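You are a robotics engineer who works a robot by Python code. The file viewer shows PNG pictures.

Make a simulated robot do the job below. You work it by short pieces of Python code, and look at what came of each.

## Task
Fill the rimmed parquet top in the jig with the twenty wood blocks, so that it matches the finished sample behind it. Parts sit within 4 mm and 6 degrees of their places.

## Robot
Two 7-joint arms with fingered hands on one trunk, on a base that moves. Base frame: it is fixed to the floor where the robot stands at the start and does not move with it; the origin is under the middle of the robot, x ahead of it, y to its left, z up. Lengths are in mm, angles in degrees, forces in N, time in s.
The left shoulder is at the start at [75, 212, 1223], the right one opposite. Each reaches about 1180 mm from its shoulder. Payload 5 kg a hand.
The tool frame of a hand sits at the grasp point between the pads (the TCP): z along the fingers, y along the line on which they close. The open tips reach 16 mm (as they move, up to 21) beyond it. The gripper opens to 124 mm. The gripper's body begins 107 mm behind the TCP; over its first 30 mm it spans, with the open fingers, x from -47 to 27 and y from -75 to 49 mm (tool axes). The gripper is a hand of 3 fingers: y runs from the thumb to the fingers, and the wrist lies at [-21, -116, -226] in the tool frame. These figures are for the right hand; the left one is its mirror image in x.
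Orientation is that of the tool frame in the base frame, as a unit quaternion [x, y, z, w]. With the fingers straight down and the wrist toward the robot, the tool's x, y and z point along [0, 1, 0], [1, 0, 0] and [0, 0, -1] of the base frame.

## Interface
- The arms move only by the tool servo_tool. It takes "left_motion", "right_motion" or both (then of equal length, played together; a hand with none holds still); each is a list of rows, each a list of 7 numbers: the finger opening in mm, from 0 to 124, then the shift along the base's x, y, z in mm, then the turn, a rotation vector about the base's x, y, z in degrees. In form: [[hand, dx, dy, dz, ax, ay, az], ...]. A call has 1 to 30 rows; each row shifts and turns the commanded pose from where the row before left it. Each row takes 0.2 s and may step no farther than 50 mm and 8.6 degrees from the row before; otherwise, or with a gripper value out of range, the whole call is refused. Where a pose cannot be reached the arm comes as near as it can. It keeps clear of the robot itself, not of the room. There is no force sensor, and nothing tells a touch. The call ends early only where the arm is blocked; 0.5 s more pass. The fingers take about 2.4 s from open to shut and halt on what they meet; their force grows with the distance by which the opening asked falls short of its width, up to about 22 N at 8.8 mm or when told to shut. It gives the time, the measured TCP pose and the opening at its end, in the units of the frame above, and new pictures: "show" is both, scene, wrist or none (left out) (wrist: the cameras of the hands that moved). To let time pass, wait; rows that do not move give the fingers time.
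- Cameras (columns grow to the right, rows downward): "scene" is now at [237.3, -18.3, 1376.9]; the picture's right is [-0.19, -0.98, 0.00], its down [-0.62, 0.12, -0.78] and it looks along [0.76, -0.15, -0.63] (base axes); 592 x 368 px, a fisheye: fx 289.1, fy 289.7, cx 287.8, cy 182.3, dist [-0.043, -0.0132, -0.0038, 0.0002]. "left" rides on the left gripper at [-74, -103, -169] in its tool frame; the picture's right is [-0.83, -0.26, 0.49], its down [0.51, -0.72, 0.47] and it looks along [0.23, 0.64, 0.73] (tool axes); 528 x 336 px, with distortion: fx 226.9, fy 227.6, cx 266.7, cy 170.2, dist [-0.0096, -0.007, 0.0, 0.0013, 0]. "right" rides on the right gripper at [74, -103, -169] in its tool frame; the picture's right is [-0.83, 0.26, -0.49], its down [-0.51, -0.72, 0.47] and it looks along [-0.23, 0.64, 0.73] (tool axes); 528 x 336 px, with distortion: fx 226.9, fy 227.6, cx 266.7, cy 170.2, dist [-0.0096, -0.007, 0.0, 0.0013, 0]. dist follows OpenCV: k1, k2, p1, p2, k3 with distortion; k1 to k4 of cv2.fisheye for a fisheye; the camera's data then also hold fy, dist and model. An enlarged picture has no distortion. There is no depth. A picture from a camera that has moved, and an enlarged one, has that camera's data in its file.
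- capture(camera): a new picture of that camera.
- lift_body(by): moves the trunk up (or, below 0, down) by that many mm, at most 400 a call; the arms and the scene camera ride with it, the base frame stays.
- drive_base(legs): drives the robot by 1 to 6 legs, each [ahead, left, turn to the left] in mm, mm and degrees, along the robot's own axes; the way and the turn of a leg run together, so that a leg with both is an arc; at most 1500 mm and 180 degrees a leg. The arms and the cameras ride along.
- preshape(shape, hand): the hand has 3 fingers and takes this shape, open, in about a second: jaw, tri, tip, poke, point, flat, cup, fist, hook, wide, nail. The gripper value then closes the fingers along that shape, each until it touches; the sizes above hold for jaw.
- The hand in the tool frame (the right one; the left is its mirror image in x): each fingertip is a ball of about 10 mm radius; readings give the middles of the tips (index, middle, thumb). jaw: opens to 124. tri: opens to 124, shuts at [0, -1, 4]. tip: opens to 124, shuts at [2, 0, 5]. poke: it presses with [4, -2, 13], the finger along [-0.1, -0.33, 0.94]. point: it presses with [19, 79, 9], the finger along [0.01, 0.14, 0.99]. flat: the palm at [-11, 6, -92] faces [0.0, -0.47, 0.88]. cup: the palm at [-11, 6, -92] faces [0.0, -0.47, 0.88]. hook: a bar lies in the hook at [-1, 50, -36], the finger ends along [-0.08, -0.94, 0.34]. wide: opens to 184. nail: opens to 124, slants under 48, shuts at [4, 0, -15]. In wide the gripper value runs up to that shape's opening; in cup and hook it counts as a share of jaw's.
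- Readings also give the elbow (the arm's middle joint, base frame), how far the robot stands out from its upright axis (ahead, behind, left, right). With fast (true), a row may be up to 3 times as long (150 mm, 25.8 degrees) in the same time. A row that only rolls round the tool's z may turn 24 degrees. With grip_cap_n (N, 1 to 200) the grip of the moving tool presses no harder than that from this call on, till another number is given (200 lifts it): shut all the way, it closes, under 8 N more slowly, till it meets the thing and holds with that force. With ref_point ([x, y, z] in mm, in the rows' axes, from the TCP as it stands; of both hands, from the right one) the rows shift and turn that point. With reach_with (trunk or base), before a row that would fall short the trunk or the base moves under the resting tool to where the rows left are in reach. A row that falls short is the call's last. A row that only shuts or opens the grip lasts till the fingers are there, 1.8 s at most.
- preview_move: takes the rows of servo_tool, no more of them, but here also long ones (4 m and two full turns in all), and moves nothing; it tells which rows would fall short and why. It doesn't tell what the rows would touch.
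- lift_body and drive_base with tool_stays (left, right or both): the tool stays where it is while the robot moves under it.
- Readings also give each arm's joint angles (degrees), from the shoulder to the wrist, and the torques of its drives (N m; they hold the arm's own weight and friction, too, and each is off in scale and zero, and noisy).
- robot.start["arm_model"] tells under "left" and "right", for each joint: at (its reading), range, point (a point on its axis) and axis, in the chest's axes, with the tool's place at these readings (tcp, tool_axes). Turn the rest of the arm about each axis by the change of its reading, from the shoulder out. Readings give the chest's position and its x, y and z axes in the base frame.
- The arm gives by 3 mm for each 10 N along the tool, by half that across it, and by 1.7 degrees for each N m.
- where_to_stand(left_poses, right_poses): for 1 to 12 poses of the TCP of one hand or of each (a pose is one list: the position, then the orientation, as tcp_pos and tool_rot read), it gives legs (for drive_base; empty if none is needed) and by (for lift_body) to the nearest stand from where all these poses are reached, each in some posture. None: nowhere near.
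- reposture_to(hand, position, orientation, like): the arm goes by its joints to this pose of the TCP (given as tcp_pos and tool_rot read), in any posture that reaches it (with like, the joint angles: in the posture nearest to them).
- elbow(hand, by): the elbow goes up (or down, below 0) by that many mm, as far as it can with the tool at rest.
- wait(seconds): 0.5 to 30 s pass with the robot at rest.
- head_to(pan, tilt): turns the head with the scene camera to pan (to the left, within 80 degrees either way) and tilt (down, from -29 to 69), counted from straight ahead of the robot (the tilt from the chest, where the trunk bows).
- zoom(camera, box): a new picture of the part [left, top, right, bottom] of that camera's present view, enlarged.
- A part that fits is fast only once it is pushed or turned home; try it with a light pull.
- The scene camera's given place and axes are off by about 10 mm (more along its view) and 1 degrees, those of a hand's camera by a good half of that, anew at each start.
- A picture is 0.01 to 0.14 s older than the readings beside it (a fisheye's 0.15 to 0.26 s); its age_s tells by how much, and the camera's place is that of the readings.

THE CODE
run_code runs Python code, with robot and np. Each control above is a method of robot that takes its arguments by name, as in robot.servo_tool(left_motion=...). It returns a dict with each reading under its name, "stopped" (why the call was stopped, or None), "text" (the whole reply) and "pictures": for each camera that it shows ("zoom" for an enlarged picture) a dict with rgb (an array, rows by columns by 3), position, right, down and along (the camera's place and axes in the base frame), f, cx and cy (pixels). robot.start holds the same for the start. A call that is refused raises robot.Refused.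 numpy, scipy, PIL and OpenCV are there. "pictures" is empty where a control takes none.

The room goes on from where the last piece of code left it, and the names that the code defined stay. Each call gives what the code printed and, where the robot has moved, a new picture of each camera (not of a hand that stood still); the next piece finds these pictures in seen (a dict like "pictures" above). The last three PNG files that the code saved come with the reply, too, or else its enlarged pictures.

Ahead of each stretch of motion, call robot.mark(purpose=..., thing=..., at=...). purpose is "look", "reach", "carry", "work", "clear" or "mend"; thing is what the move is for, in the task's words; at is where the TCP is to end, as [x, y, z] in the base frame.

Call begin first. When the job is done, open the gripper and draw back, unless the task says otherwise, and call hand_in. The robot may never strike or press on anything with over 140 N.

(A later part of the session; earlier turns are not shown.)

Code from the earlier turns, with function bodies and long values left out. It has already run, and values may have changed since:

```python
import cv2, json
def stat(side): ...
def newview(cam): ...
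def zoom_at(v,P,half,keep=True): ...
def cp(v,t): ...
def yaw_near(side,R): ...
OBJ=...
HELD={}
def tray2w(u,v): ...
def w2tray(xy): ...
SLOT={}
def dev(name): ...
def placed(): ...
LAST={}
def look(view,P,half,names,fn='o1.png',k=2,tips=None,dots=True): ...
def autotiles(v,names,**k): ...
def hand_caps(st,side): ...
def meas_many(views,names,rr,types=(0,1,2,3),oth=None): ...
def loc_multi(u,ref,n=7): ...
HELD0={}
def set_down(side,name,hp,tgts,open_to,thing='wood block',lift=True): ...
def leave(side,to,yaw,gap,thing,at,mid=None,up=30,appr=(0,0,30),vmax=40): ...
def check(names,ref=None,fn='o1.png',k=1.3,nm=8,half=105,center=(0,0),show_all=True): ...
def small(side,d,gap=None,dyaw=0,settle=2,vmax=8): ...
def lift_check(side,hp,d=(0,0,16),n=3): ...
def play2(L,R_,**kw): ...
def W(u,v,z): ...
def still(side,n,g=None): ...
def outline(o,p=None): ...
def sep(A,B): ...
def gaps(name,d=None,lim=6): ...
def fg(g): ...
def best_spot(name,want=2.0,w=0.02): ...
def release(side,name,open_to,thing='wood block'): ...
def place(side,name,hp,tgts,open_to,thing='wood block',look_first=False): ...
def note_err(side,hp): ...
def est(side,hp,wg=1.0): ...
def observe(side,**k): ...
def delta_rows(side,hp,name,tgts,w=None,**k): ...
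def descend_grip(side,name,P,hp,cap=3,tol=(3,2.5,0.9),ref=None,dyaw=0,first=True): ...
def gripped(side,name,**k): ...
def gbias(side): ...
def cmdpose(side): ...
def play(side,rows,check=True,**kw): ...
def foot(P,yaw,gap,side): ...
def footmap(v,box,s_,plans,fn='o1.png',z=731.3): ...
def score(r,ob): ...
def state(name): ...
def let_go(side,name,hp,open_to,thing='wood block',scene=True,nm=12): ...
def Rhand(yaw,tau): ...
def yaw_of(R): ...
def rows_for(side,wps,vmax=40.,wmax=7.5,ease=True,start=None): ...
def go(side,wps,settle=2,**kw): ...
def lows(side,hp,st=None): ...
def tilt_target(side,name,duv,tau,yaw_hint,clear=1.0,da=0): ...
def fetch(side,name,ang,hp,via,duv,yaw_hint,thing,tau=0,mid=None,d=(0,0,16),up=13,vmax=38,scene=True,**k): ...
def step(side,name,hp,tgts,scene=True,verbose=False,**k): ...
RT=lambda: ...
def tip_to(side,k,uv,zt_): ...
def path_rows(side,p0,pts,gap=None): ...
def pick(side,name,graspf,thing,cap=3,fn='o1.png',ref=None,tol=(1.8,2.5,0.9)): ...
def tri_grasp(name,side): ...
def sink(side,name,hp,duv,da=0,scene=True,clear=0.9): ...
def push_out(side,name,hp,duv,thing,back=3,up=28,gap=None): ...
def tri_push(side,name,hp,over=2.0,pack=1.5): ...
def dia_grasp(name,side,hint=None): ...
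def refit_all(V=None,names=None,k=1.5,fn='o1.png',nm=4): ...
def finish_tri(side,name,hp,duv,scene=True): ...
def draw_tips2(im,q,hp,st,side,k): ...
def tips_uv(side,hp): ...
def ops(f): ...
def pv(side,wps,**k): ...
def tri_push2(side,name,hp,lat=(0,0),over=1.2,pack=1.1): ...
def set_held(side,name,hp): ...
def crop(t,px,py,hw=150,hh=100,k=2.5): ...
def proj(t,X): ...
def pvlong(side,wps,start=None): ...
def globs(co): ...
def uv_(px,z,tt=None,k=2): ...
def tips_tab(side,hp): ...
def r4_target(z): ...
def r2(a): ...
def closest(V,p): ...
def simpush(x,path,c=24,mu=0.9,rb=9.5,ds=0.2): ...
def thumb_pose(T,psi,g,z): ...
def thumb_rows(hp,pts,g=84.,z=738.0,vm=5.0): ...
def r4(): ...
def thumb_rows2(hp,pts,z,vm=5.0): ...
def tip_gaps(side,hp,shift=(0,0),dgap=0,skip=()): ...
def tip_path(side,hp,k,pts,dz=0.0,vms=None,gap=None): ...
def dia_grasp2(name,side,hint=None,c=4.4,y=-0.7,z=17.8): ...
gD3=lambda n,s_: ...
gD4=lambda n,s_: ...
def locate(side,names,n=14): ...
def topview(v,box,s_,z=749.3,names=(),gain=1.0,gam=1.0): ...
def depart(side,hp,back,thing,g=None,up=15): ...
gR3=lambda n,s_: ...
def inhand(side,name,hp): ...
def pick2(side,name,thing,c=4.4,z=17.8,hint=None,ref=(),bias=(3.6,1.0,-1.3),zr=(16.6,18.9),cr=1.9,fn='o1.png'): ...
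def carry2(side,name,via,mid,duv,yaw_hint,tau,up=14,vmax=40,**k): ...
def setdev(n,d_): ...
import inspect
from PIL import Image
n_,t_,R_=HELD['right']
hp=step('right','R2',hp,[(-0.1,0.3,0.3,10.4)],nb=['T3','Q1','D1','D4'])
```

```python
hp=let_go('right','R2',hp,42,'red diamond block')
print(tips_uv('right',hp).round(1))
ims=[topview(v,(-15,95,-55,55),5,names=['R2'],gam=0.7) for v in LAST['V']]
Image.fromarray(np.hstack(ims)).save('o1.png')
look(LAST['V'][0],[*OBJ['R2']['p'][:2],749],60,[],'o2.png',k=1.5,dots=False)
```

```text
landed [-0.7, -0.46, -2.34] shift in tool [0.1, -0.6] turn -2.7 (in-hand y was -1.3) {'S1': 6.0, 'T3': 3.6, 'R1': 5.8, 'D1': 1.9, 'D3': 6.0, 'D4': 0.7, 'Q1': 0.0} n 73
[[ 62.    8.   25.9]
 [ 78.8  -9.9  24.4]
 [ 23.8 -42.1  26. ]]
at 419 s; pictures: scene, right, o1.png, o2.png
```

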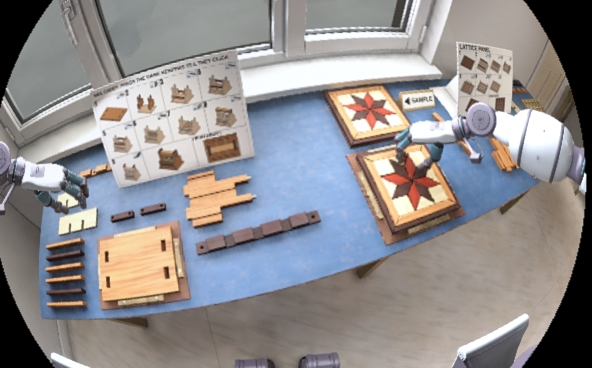

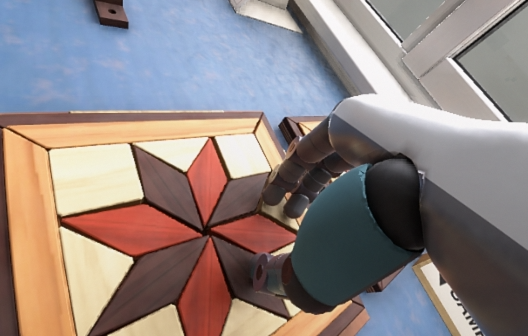

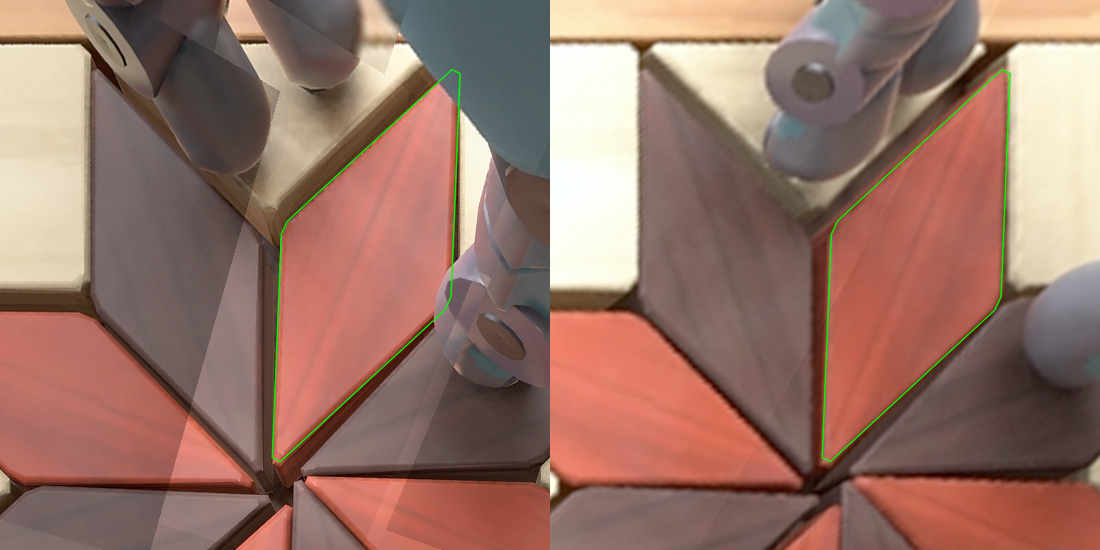

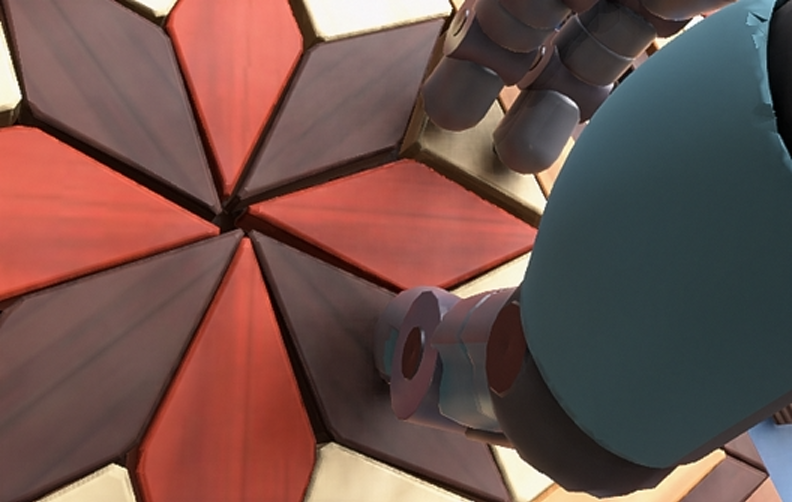

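```python
st=cmdpose('right'); y0=yaw_near('right',st[1]); Pe=np.array([640.,-600.,870.])
robot.mark(purpose='clear',thing='parquet top',at=Pe.tolist())
go('right',[(st[0]+[0,0,28],y0,44,0),(st[0]+[-14,-40,76],y0,56,0),(Pe,y0,70,0)],start=st,vmax=40)
stat('right')
refit_all(fn=None,nm=6)
S=LAST['S']
Image.fromarray(topview(S,(-125,125,-125,125),4.2,gam=0.8)).save('o1.png')
Image.fromarray(topview(S,(-95,95,-95,95),5.5,names=[n for n in placed() if n[0] in 'DR'],gam=0.7)).save('o2.png')
```

```text
moved [ -52.6 -136.   102.7] asked [ -52.4 -134.9  102.3] off cmd [1.6 1.3 0.1]
right p [ 639.3 -599.4  870.4] yaw 55.56 z [0.001, -0.003, -1.0] gap 66.4 jaw tips [[7.8, 44.4, 4.0], [-15.6, 43.9, 4.5], [0.2, -46.0, 4.0]] q [119.7, 92.6, -106.9, 105.1, 117.4, -50.3, -57.7] elb [168.4, -769.8, 1211.1] t 420.7
tray moved [-0.07, 0.24] 0.02 deg score 124/128
{'S1': [1.1, 0.1, -0.0], 'S2': [-0.7, 1.1, 0.2], 'S3': [0.2, -0.9, -0.0], 'S4': [-0.4, 1.3, 0.0], 'T1': [1.0, -1.3, -0.0], 'T2': [-1.7, 1.5, 0.2], 'T3': [1.4, 1.2, -0.1], 'T4': [-0.9, -2.5, 0.2], 'R1': [-2.0, 1.8, -0.6], 'R2': [-0.3, -1.1, -2.4], 'R3': [-2.5, -1.5, -3.4], 'D1': [-1.4, 2.1, 0.2], 'D2': [-1.9, -0.2, -2.2], 'D3': [0.5, -2.5, -1.2], 'D4': [1.0, -3.0, 0.7], 'Q1': [1.5, -1.4, -0.2], 'Q2': [-0.9, -1.2, -0.0], 'Q3': [1.5, 1.3, -0.2], 'Q4': [-1.2, 1.2, -0.2], 'R4': [-0.4, -4.5, -0.7]}
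at 421 s; pictures: scene, right, o1.png, o2.png
```

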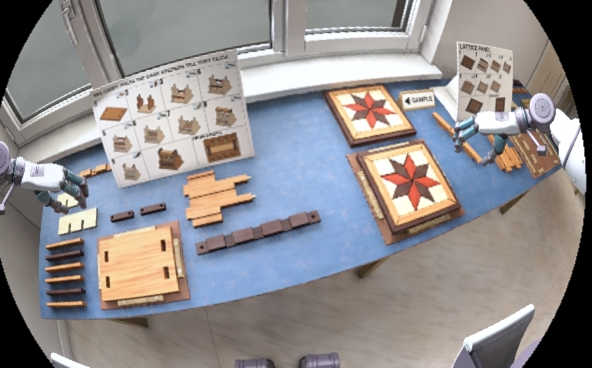

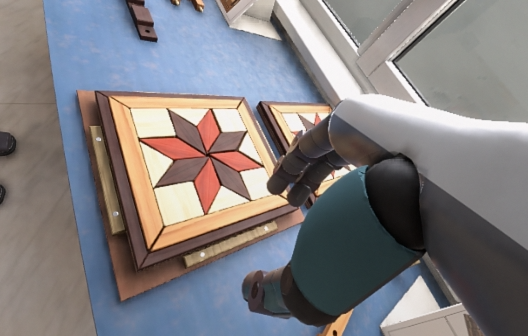

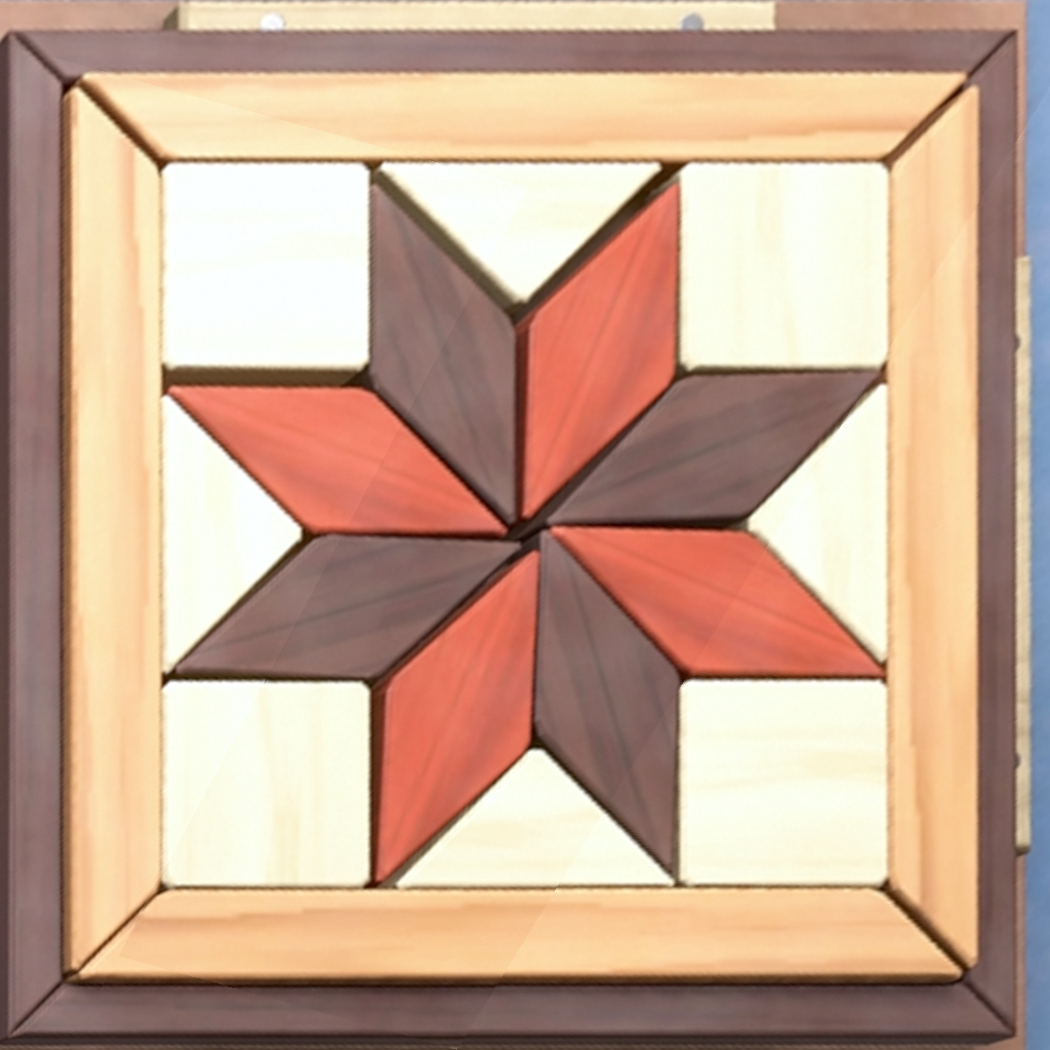

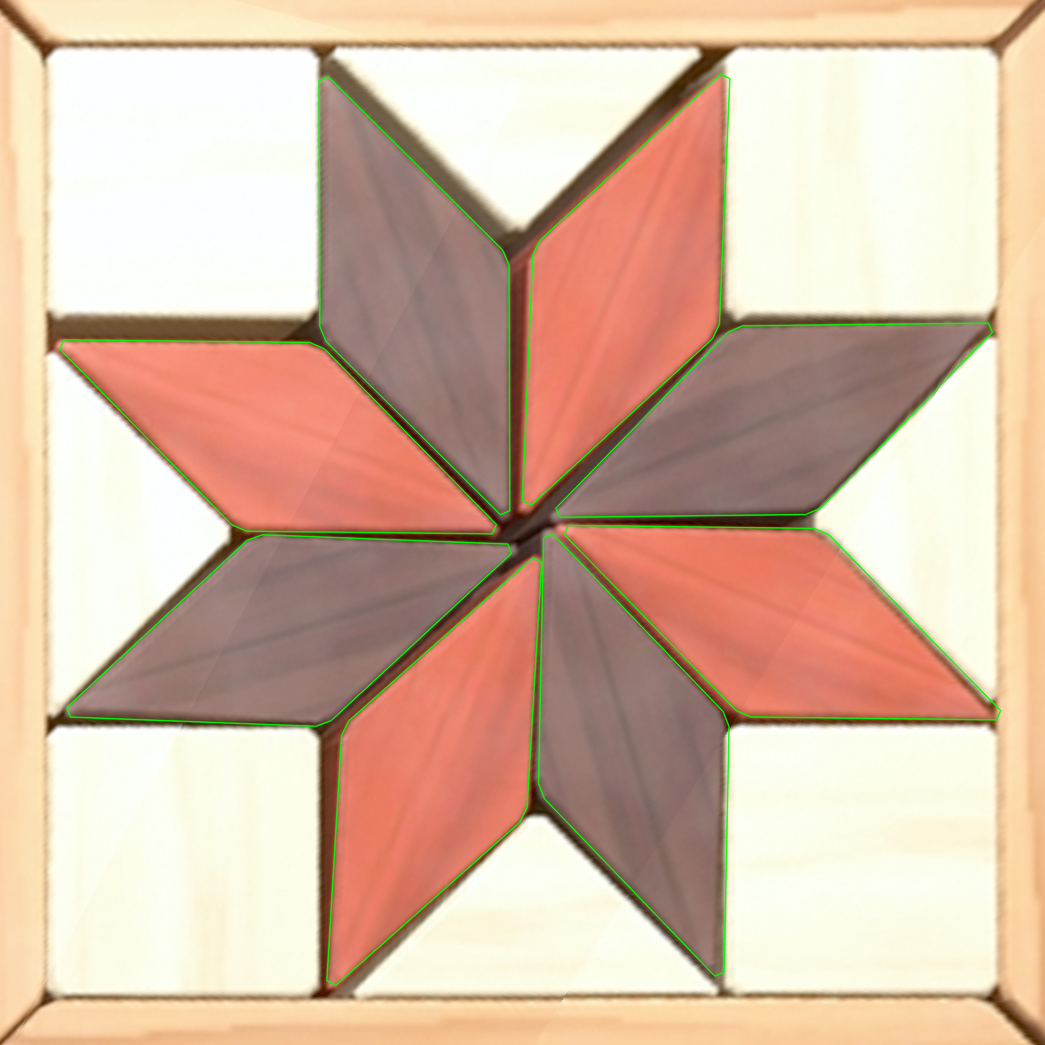

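```python
W=newview('right'); autotiles(W,['tray']+placed(),maxn=12)
obr=loc_multi(W,['tray','S1','S2','S3','S4','Q1','Q2','Q3','Q4','T1','T2','T3','T4']); print(len(obr),W['e0'])
box=(-45,10,-95,5)
a=topview(S,box,10,gam=0.7); b=topview(W,box,10,gam=0.7)
def grid(im,box,s_):
    im=im.copy()
    for nm_,col in (('R4',(0,255,0)),):
        for d_,col in (((-0.6,-2.8,-0.8),(0,255,0)),):
            setdev(nm_,np.array(d_)); o=np.array([w2tray(p_) for p_ in outline(OBJ[nm_])]); pts=np.c_[(box[3]-o[:,1])*s_,(box[1]-o[:,0])*s_]
            cv2.polylines(im,[(pts*16).astype(np.int32)],True,col,1,cv2.LINE_AA,4)
    return im
Image.fromarray(np.vstack([grid(a,box,10),grid(b,box,10)])).save('o1.png')
Image.fromarray(np.vstack([a,b])).save('o2.png')
Image.fromarray(topview(W,(-125,125,-125,125),4.2,gam=0.8)).save('o3.png')
print(len(S['tiles']),len(W['tiles']),[round(t['f']) for t in S['tiles']],[round(t['f']) for t in W['tiles']])
```

```text
508 [ 0.   0.   0.   0.8 -0.4  1.2]
4 8 [1490, 1345, 1655, 1748] [902, 901, 890, 869, 904, 888, 879, 838]
at 421 s; pictures: o1.png, o2.png, o3.png
```

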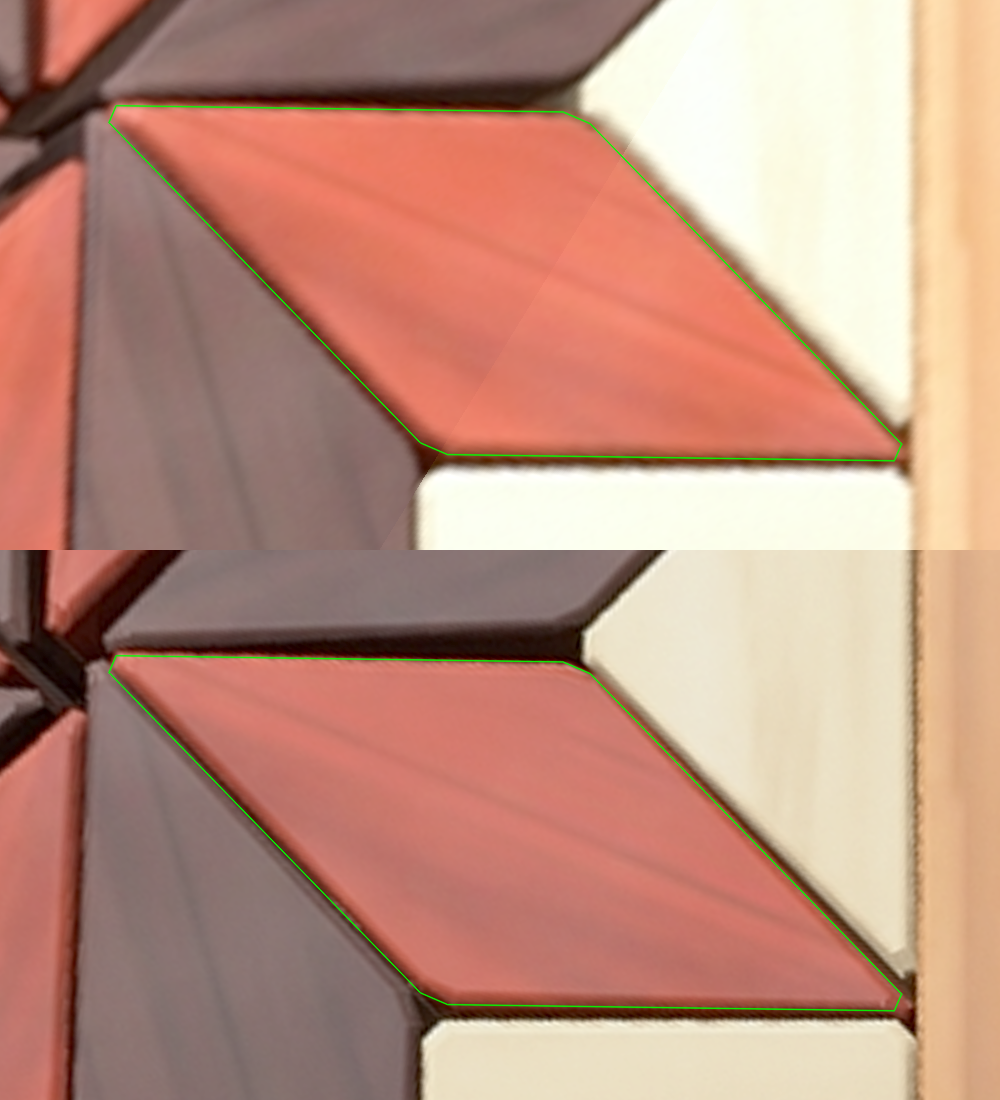

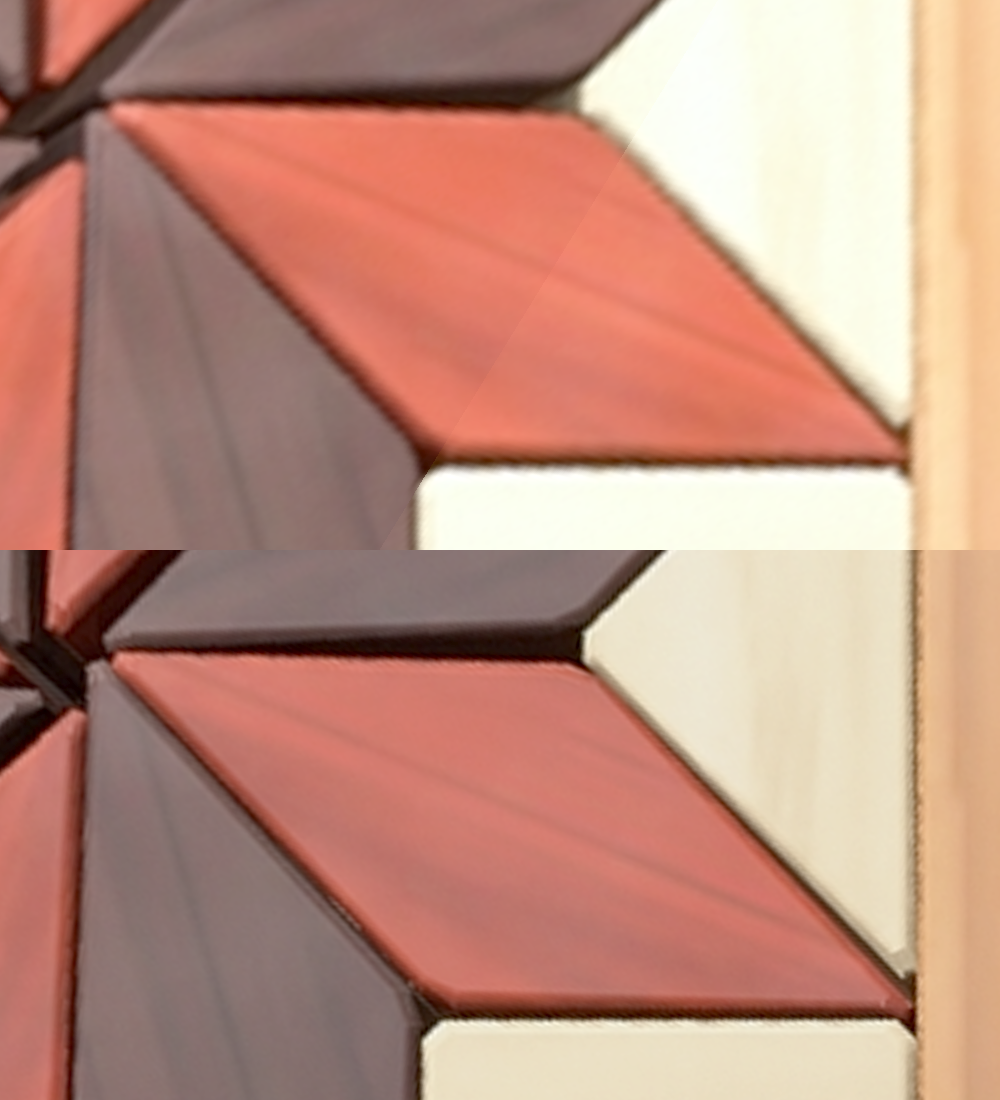

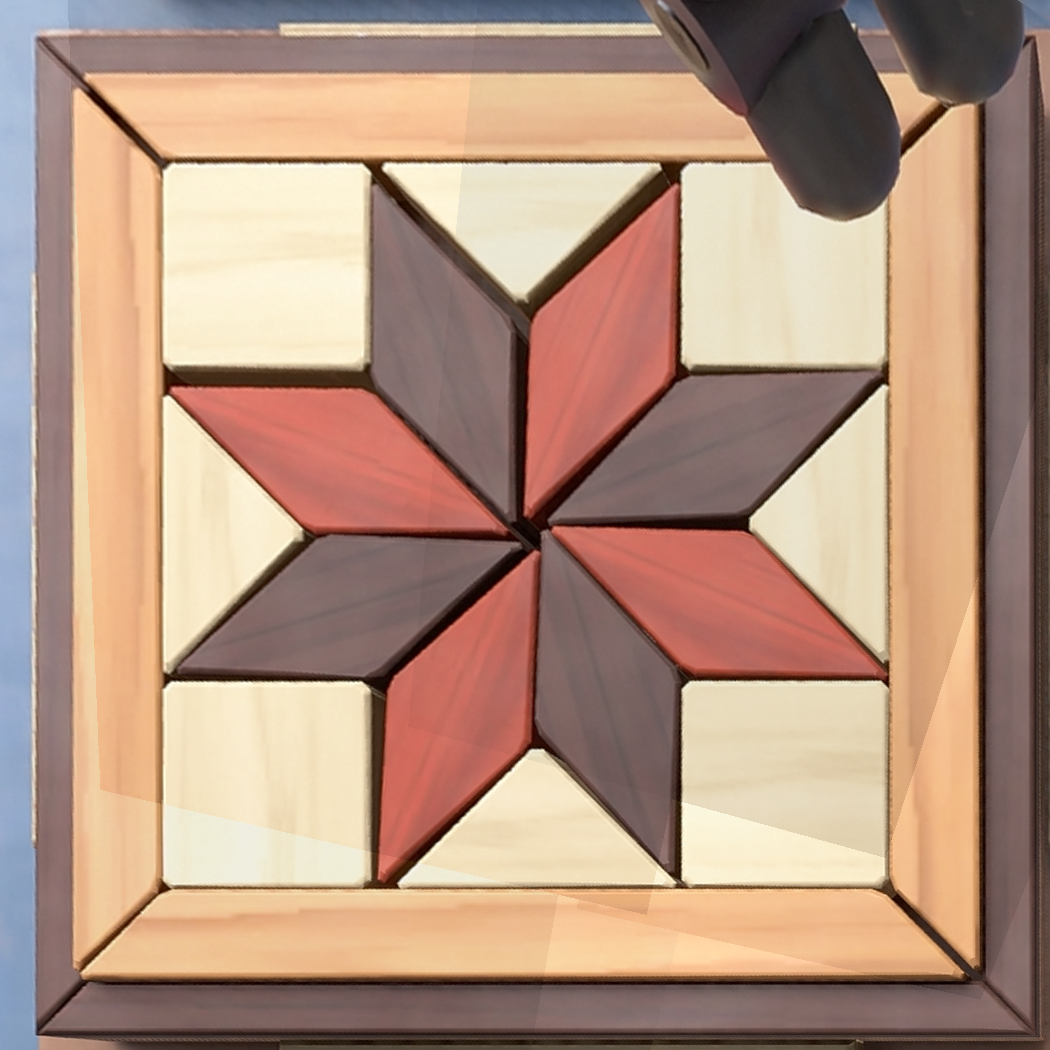

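```python
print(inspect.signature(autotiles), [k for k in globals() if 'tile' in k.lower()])
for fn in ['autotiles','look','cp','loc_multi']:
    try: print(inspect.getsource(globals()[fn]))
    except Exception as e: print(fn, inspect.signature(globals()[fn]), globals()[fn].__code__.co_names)
print(cp(W,W['base'])['position'], w2tray(cp(W,W['base'])['position']), w2tray(cp(S,S['base'])['position']))
```

```text
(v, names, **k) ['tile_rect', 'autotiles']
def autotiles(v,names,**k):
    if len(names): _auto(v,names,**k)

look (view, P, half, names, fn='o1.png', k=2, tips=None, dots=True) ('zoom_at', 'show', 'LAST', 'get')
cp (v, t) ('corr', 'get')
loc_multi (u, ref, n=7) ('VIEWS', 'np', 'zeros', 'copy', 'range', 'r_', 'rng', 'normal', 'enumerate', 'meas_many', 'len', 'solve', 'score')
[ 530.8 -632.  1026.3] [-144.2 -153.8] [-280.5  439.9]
at 421 s; pictures: none, as the robot has not moved
```

```python
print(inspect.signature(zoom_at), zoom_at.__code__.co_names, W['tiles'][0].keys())
b=W['base']; n0=len(W['tiles'])
def addtile(v,P,zf=6):
    b=cp(v,v['base']); px=proj(b,np.array([P],float))[0]; h,w=v['base']['rgb'].shape[:2]; hw,hh=w/zf/2,h/zf/2
    r=robot.zoom(camera=v['cam'],box=[float(px[0]-hw),float(px[1]-hh),float(px[0]+hw),float(px[1]+hh)]); return r['pictures']['zoom']
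t=addtile(W,[*tray2w(-18,-45),749]); print({k:(t[k] if k!='rgb' else t[k].shape) for k in t}); print({k:(W['tiles'][0][k] if k!='rgb' else 0) for k in W['tiles'][0]})
Image.fromarray(t['rgb']).resize((1056,672),Image.BICUBIC).save('o1.png')
```

```text
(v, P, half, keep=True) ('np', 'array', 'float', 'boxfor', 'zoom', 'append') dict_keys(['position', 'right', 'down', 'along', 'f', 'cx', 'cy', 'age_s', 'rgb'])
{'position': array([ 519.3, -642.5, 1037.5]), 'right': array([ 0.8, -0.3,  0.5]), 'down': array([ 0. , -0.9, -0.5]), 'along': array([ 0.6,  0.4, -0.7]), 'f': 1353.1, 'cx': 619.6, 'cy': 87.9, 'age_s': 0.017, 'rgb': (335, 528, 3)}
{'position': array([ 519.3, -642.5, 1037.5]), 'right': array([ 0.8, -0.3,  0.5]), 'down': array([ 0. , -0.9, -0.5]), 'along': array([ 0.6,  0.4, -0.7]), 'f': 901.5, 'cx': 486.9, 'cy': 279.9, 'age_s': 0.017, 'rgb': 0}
at 421 s; pictures: o1.png
```

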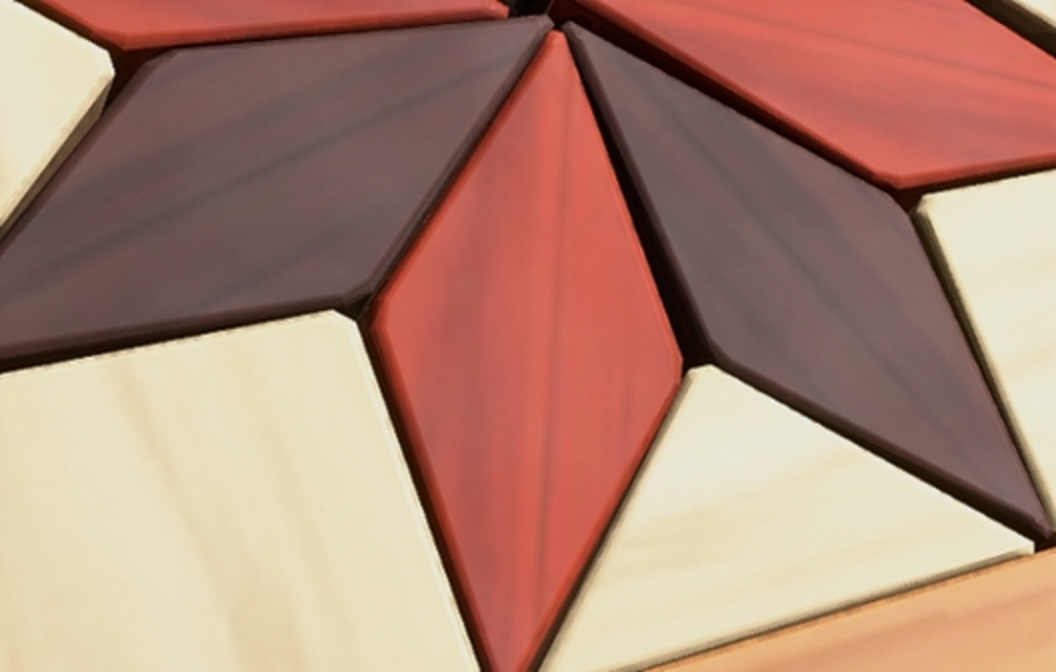

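```python
W['tiles'].append(t)
for u_ in (-80,-40,0,40,80):
    for v_ in (-80,-40,0,40,80):
        W['tiles'].append(addtile(W,[*tray2w(u_,v_),749]))
SC=10; box=(-110,110,-110,110)
PL=topview(W,box,SC).astype(np.float32)
Image.fromarray((255*(PL/255)**0.8).astype(np.uint8)).resize((1100,1100),Image.LANCZOS).save('o2.png')
def verts(n,d_=None):
    a=50.0; ang=np.radians(SLOT[n]); e1=np.array([np.cos(ang-np.pi/8),np.sin(ang-np.pi/8)]); e2=np.array([np.cos(ang+np.pi/8),np.sin(ang+np.pi/8)])
    V_=np.array([[0,0],a*e1,a*(e1+e2),a*e2]); c=V_.mean(0); d_=dev(n) if d_ is None else d_; r=np.radians(d_[2]); R=np.array([[np.cos(r),-np.sin(r)],[np.sin(r),np.cos(r)]])
    return (V_-c)@R.T+c+d_[:2]
def prof(PL,p,q,f0=0.15,f1=0.85,off=np.arange(-4,4.01,0.1)):
    tv=(q-p)/np.linalg.norm(q-p); nv=np.array([tv[1],-tv[0]])
    P=p[None,None]+np.linspace(f0,f1,80)[:,None,None]*(q-p)+off[None,:,None]*nv
    return cv2.remap(PL,((box[3]-P[...,1])*SC).astype(np.float32),((box[1]-P[...,0])*SC).astype(np.float32),cv2.INTER_LINEAR).mean(0),nv
def plot(ps,labels,fn,wd=260,ht=200):
    rows=[]
    for pr,lb in zip(ps,labels):
        im=np.full((ht,wd,3),255,np.uint8)
        for x in range(-4,5): cv2.line(im,(int((x+4)/8*(wd-20))+10,0),(int((x+4)/8*(wd-20))+10,ht),(0,0,0) if x==0 else (210,210,210),1)
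        for ch,col in enumerate([(220,0,0),(0,160,0),(0,0,220)]):
            pts=np.c_[np.linspace(10,wd-10,len(pr)),ht-5-pr[:,ch]/255*(ht-10)]; cv2.polylines(im,[(pts*16).astype(np.int32)],False,col,1,cv2.LINE_AA,4)
        cv2.putText(im,lb,(5,14),0,0.45,(0,0,0),1); rows.append(im)
    Image.fromarray(np.vstack([np.hstack(rows[i:i+4]) for i in range(0,len(rows),4)])).save(fn)
ps=[];lb=[]
for n,d_ in (('R4',np.array([-0.6,-3.2,-0.8])),('R1',None),('D4',None),('R3',None),('D3',None)):
    V_=verts(n,d_); print(n,dev(n).round(2) if d_ is None else d_)
    for i in range(4):
        pr,nv=prof(PL,V_[i],V_[(i+1)%4]); ps.append(pr); lb.append('%s n=(%.1f,%.1f)'%(n,*nv))
plot(ps,lb,'o1.png')
```

```text
R4 [-0.6 -3.2 -0.8]
R1 [-2.   1.8 -0.6]
D4 [ 1.  -3.   0.7]
R3 [-2.5 -1.6 -3.4]
D3 [ 0.5 -2.5 -1.2]
at 421 s; pictures: o2.png, o1.png
```

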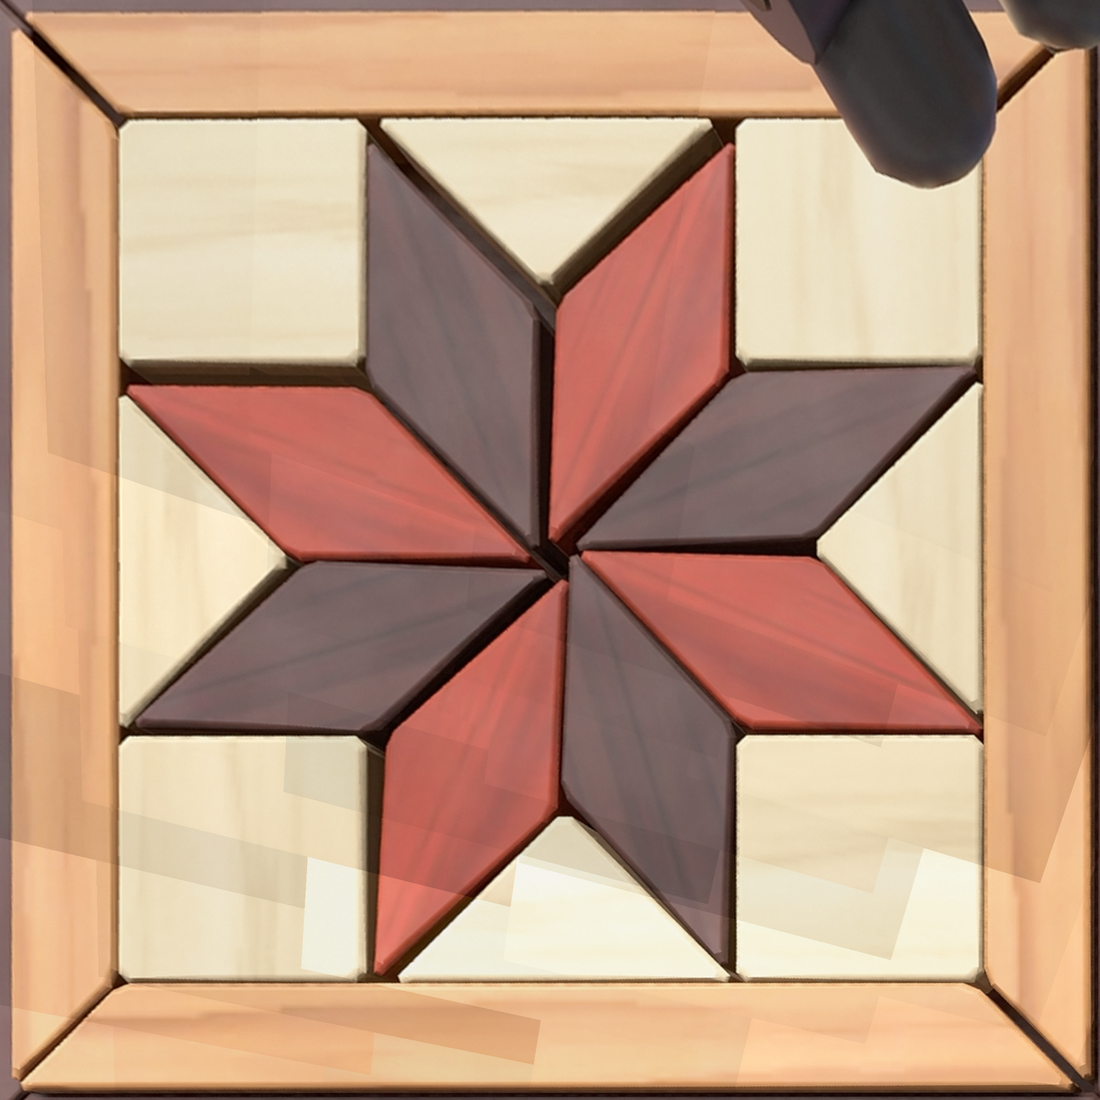

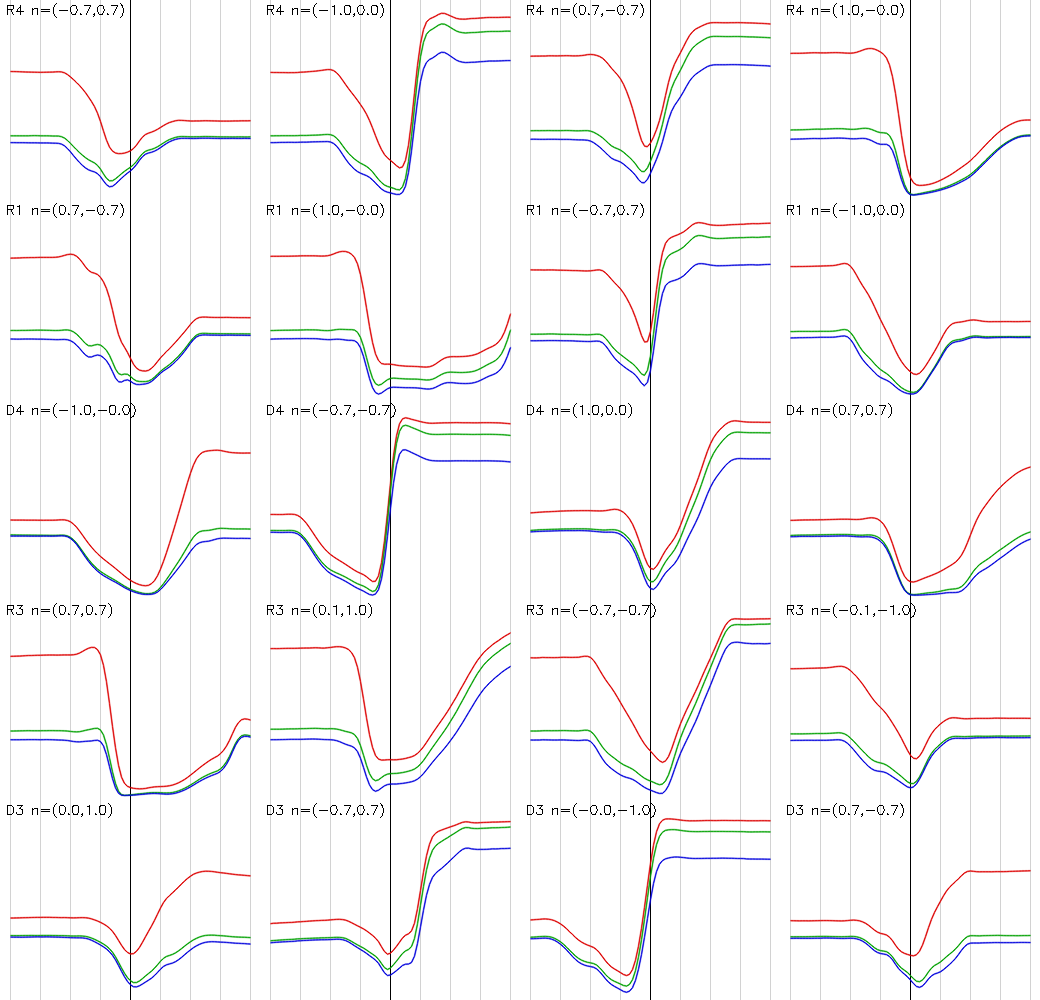

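```python
ps=[];lb=[]
a_=50/np.sqrt(2)
for n,(su,sv) in (('Q3',(1,1)),('Q4',(-1,1)),('Q2',(-1,-1)),('Q1',(1,-1))):
    c=np.array([su,sv])*(a_+25+1.25); V_=c+np.array([[-25,-25],[25,-25],[25,25],[-25,25]])
    for i in range(4):
        f0,f1=(0.15,0.85)
        if n=='Q1': f0,f1=[(0.1,0.4),(0.75,0.92),(0.15,0.85),(0.15,0.85)][i]
        pr,nv=prof(PL,V_[i],V_[(i+1)%4],f0,f1); ps.append(pr); lb.append('%s n=(%.1f,%.1f)'%(n,*nv))
plot(ps,lb,'o1.png')
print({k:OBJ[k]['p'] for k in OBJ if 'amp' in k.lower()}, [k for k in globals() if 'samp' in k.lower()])
```

```text
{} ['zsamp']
at 421 s; pictures: o1.png
```

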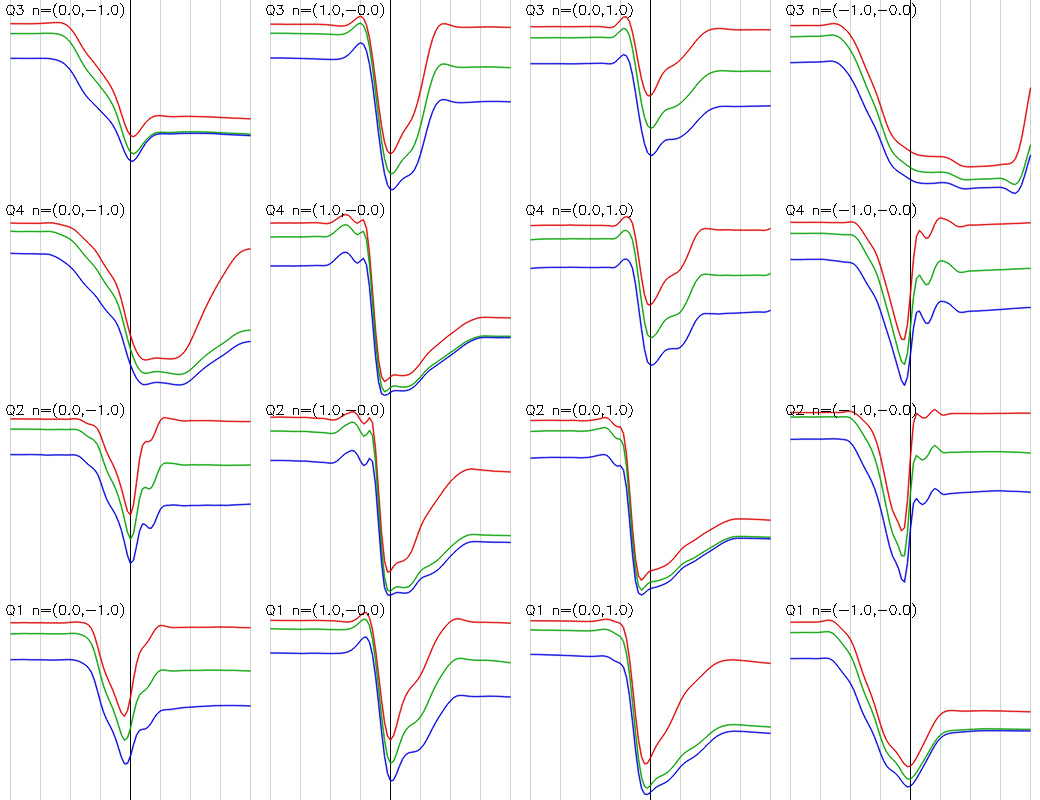

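```python
setdev('R4',np.array([-0.55,-3.45,-0.8])); setdev('D4',np.array([1.05,-1.6,1.2])); setdev('D3',np.array([0.5,-1.4,-1.2]))
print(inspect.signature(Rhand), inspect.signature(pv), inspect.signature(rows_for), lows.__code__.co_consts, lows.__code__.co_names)
Rh=Rhand(55.6,-12); print(Rh.round(3))
th=np.array([0.1,-32.2,3.9]); fi=np.array([8.5,31,4.9])
def tcp_thumb(uv,zc): return np.r_[tray2w(*uv),zc]-Rh@th
P0=tcp_thumb((-37.5,-65.3),749.3+12.2); print(P0, (Rh@th)[2], (Rh@fi)[2], lows('right',(P0,Rh)))
```

```text
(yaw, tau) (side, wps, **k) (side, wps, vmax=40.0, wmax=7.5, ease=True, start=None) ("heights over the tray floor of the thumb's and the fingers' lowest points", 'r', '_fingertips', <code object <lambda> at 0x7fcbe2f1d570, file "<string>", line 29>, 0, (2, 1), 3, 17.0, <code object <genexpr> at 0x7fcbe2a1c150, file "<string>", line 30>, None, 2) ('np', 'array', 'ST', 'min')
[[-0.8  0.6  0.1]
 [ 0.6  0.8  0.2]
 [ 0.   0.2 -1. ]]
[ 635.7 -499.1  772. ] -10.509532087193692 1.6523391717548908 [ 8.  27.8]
at 421 s; pictures: none, as the robot has not moved
```

```python
Ph=tcp_thumb((-38.0,-65.8),749.3+19)-np.array([2.0,1.3,0])
robot.mark(purpose='reach',thing='red diamond block',at=tcp_thumb((-37.5,-65.3),749.3+10).tolist())
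st=cmdpose('right'); y0=yaw_near('right',st[1])
go('right',[(Ph+[0,-22,34],55.6,41,-11),(Ph,55.6,41,-12)],start=st,vmax=40)
stat('right')
hp=observe('right',refit=[],nb=['Q2','T1'])
print(tips_uv('right',hp).round(1), lows('right',hp))
look(LAST['V'][0],[*tray2w(-28,-55),749],50,[],'o1.png',k=1.5,dots=False)
look(LAST['V'][1],[*tray2w(-28,-55),749],60,[],'o2.png',k=1.3,dots=False)
```

```text
moved [ -7.2  98.5 -91. ] asked [ -6.7  99.  -91.2] off cmd [1.1 0.8 0.3]
right p [ 632.1 -500.9  779.4] yaw 55.62 z [0.115, 0.171, -0.979] gap 41.5 jaw tips [[7.6, 30.0, 4.9], [-16.7, 29.4, 5.4], [0.0, -31.6, 4.6]] q [109.7, 88.3, -113.2, 109.0, 136.1, -27.8, -76.5] elb [201.4, -767.4, 1201.3] t 423.0
 view 332 right ex [-0.1, 0.1, 0.0, -0.0, 0.6, -0.5] ref 41/44 {'Q2': '30/36', 'T1': '3/4'}
 view 333 scene ex [-0.0, 0.0, 0.0, -0.5, 0.4, 0.6] ref 112/117 {'Q2': '36/38', 'T1': '23/26'}
 hand [ 631.9 -500.4  778.6] yaw 55.65 tilt [0.114, 0.17] true-cmd [ 0.8  1.3 -0.5]
  nb {'Q2': [-0.8, -1.1, -0.1], 'T1': [1.0, -1.4, -0.0]}
[[ -3.2 -17.8  42.8]
 [ 13.5 -35.5  42.2]
 [-40.9 -65.5  30.5]] [17.8 31.2]
at 423 s; pictures: scene, right, o1.png, o2.png
```

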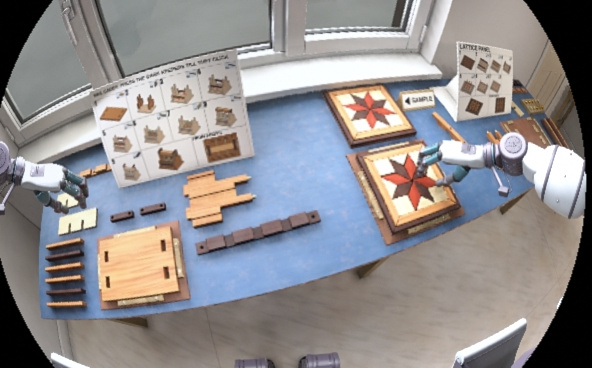

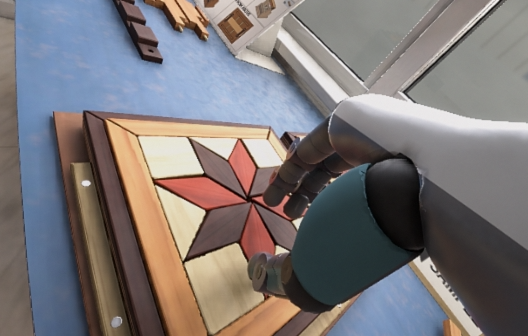

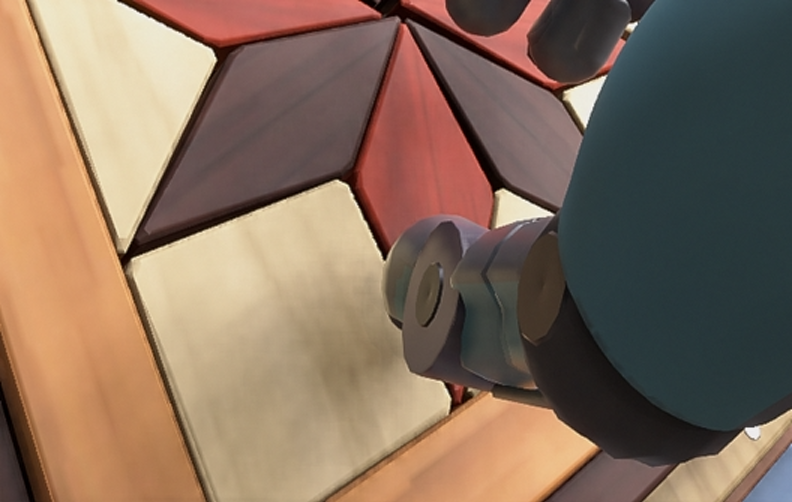

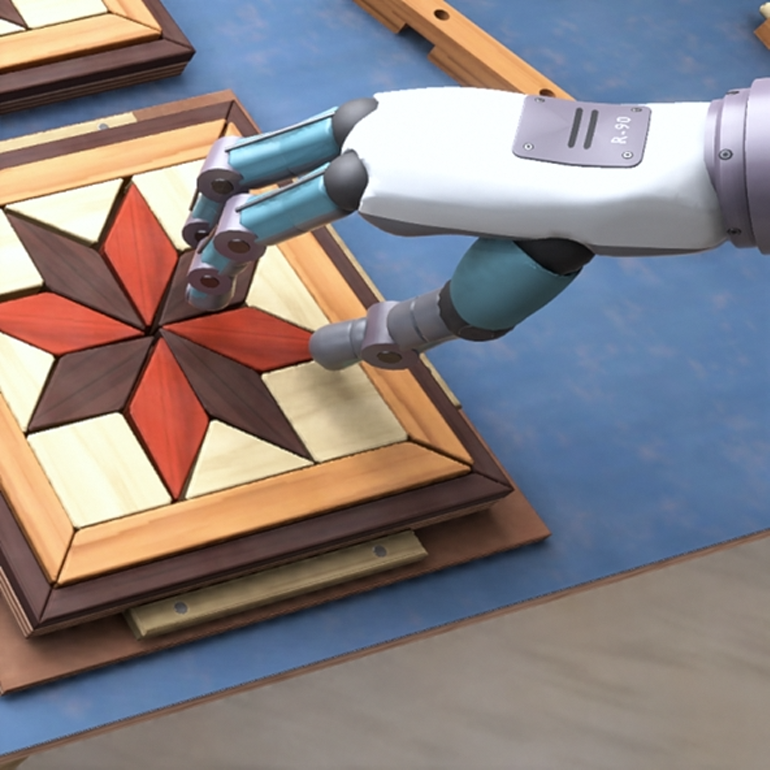

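```python
rows=tip_path('right',hp,2,[(-37.6,-65.2),(-29.8,-57.4)],dz=-10.3,vms=[4.0,1.6])
tot=np.array(rows)[:,1:4].sum(0); print(len(rows),tot)
robot.mark(purpose='work',thing='red diamond block',at=(hp[0]+tot).tolist())
play('right',rows+still('right',1)); stat('right')
hp=observe('right',refit=[],nb=['Q2','T1'])
print(tips_uv('right',hp).round(1), lows('right',hp))
Wv=LAST['V'][0]
for uv in ((-5,-20),(-10,-45),(-25,-40)): Wv['tiles'].append(addtile(Wv,[*tray2w(*uv),749]))
bx=(-45,10,-95,5)
Image.fromarray(np.vstack([topview(W,bx,10,gam=0.7),topview(Wv,bx,10,gam=0.7)])).save('o1.png')
Image.fromarray(np.vstack([topview(S,bx,10,gam=0.7),topview(LAST['V'][1],bx,10,gam=0.7)])).save('o2.png')
```

```text
10 [  9.4  10.1 -10.3]
   moved [ 9.7  7.7 -6. ] asked [  9.4  10.1 -10.3] off cmd [ 1.4 -1.6  4.6]
right p [ 641.8 -493.2  773.4] yaw 55.65 z [0.111, 0.164, -0.98] gap 41.5 jaw tips [[7.6, 30.0, 4.9], [-16.7, 29.4, 5.4], [-1.2, -31.1, 2.4]] q [109.2, 86.5, -113.0, 108.4, 134.5, -26.8, -74.4] elb [214.0, -768.3, 1201.1] t 425.6
 view 334 right ex [-0.0, 0.1, -0.0, 0.0, 0.1, 0.1] ref 43/48 {'Q2': '27/31', 'T1': '3/4'}
 view 335 scene ex [0.0, 0.0, 0.0, -0.3, 0.2, 0.5] ref 114/119 {'Q2': '16/17', 'T1': '15/18'}
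 hand [ 641.7 -493.1  773.3] yaw 55.62 tilt [0.11, 0.163] true-cmd [ 1.3 -1.6  4.5]
  nb {'Q2': [-0.6, -0.4, -0.7], 'T1': [1.8, -1.3, 0.1]}
[[  7.8 -12.7  37.3]
 [ 24.4 -30.4  36.6]
 [-29.2 -61.2  27.7]] [12.8 25.6]
at 426 s; pictures: scene, right, o1.png, o2.png
```

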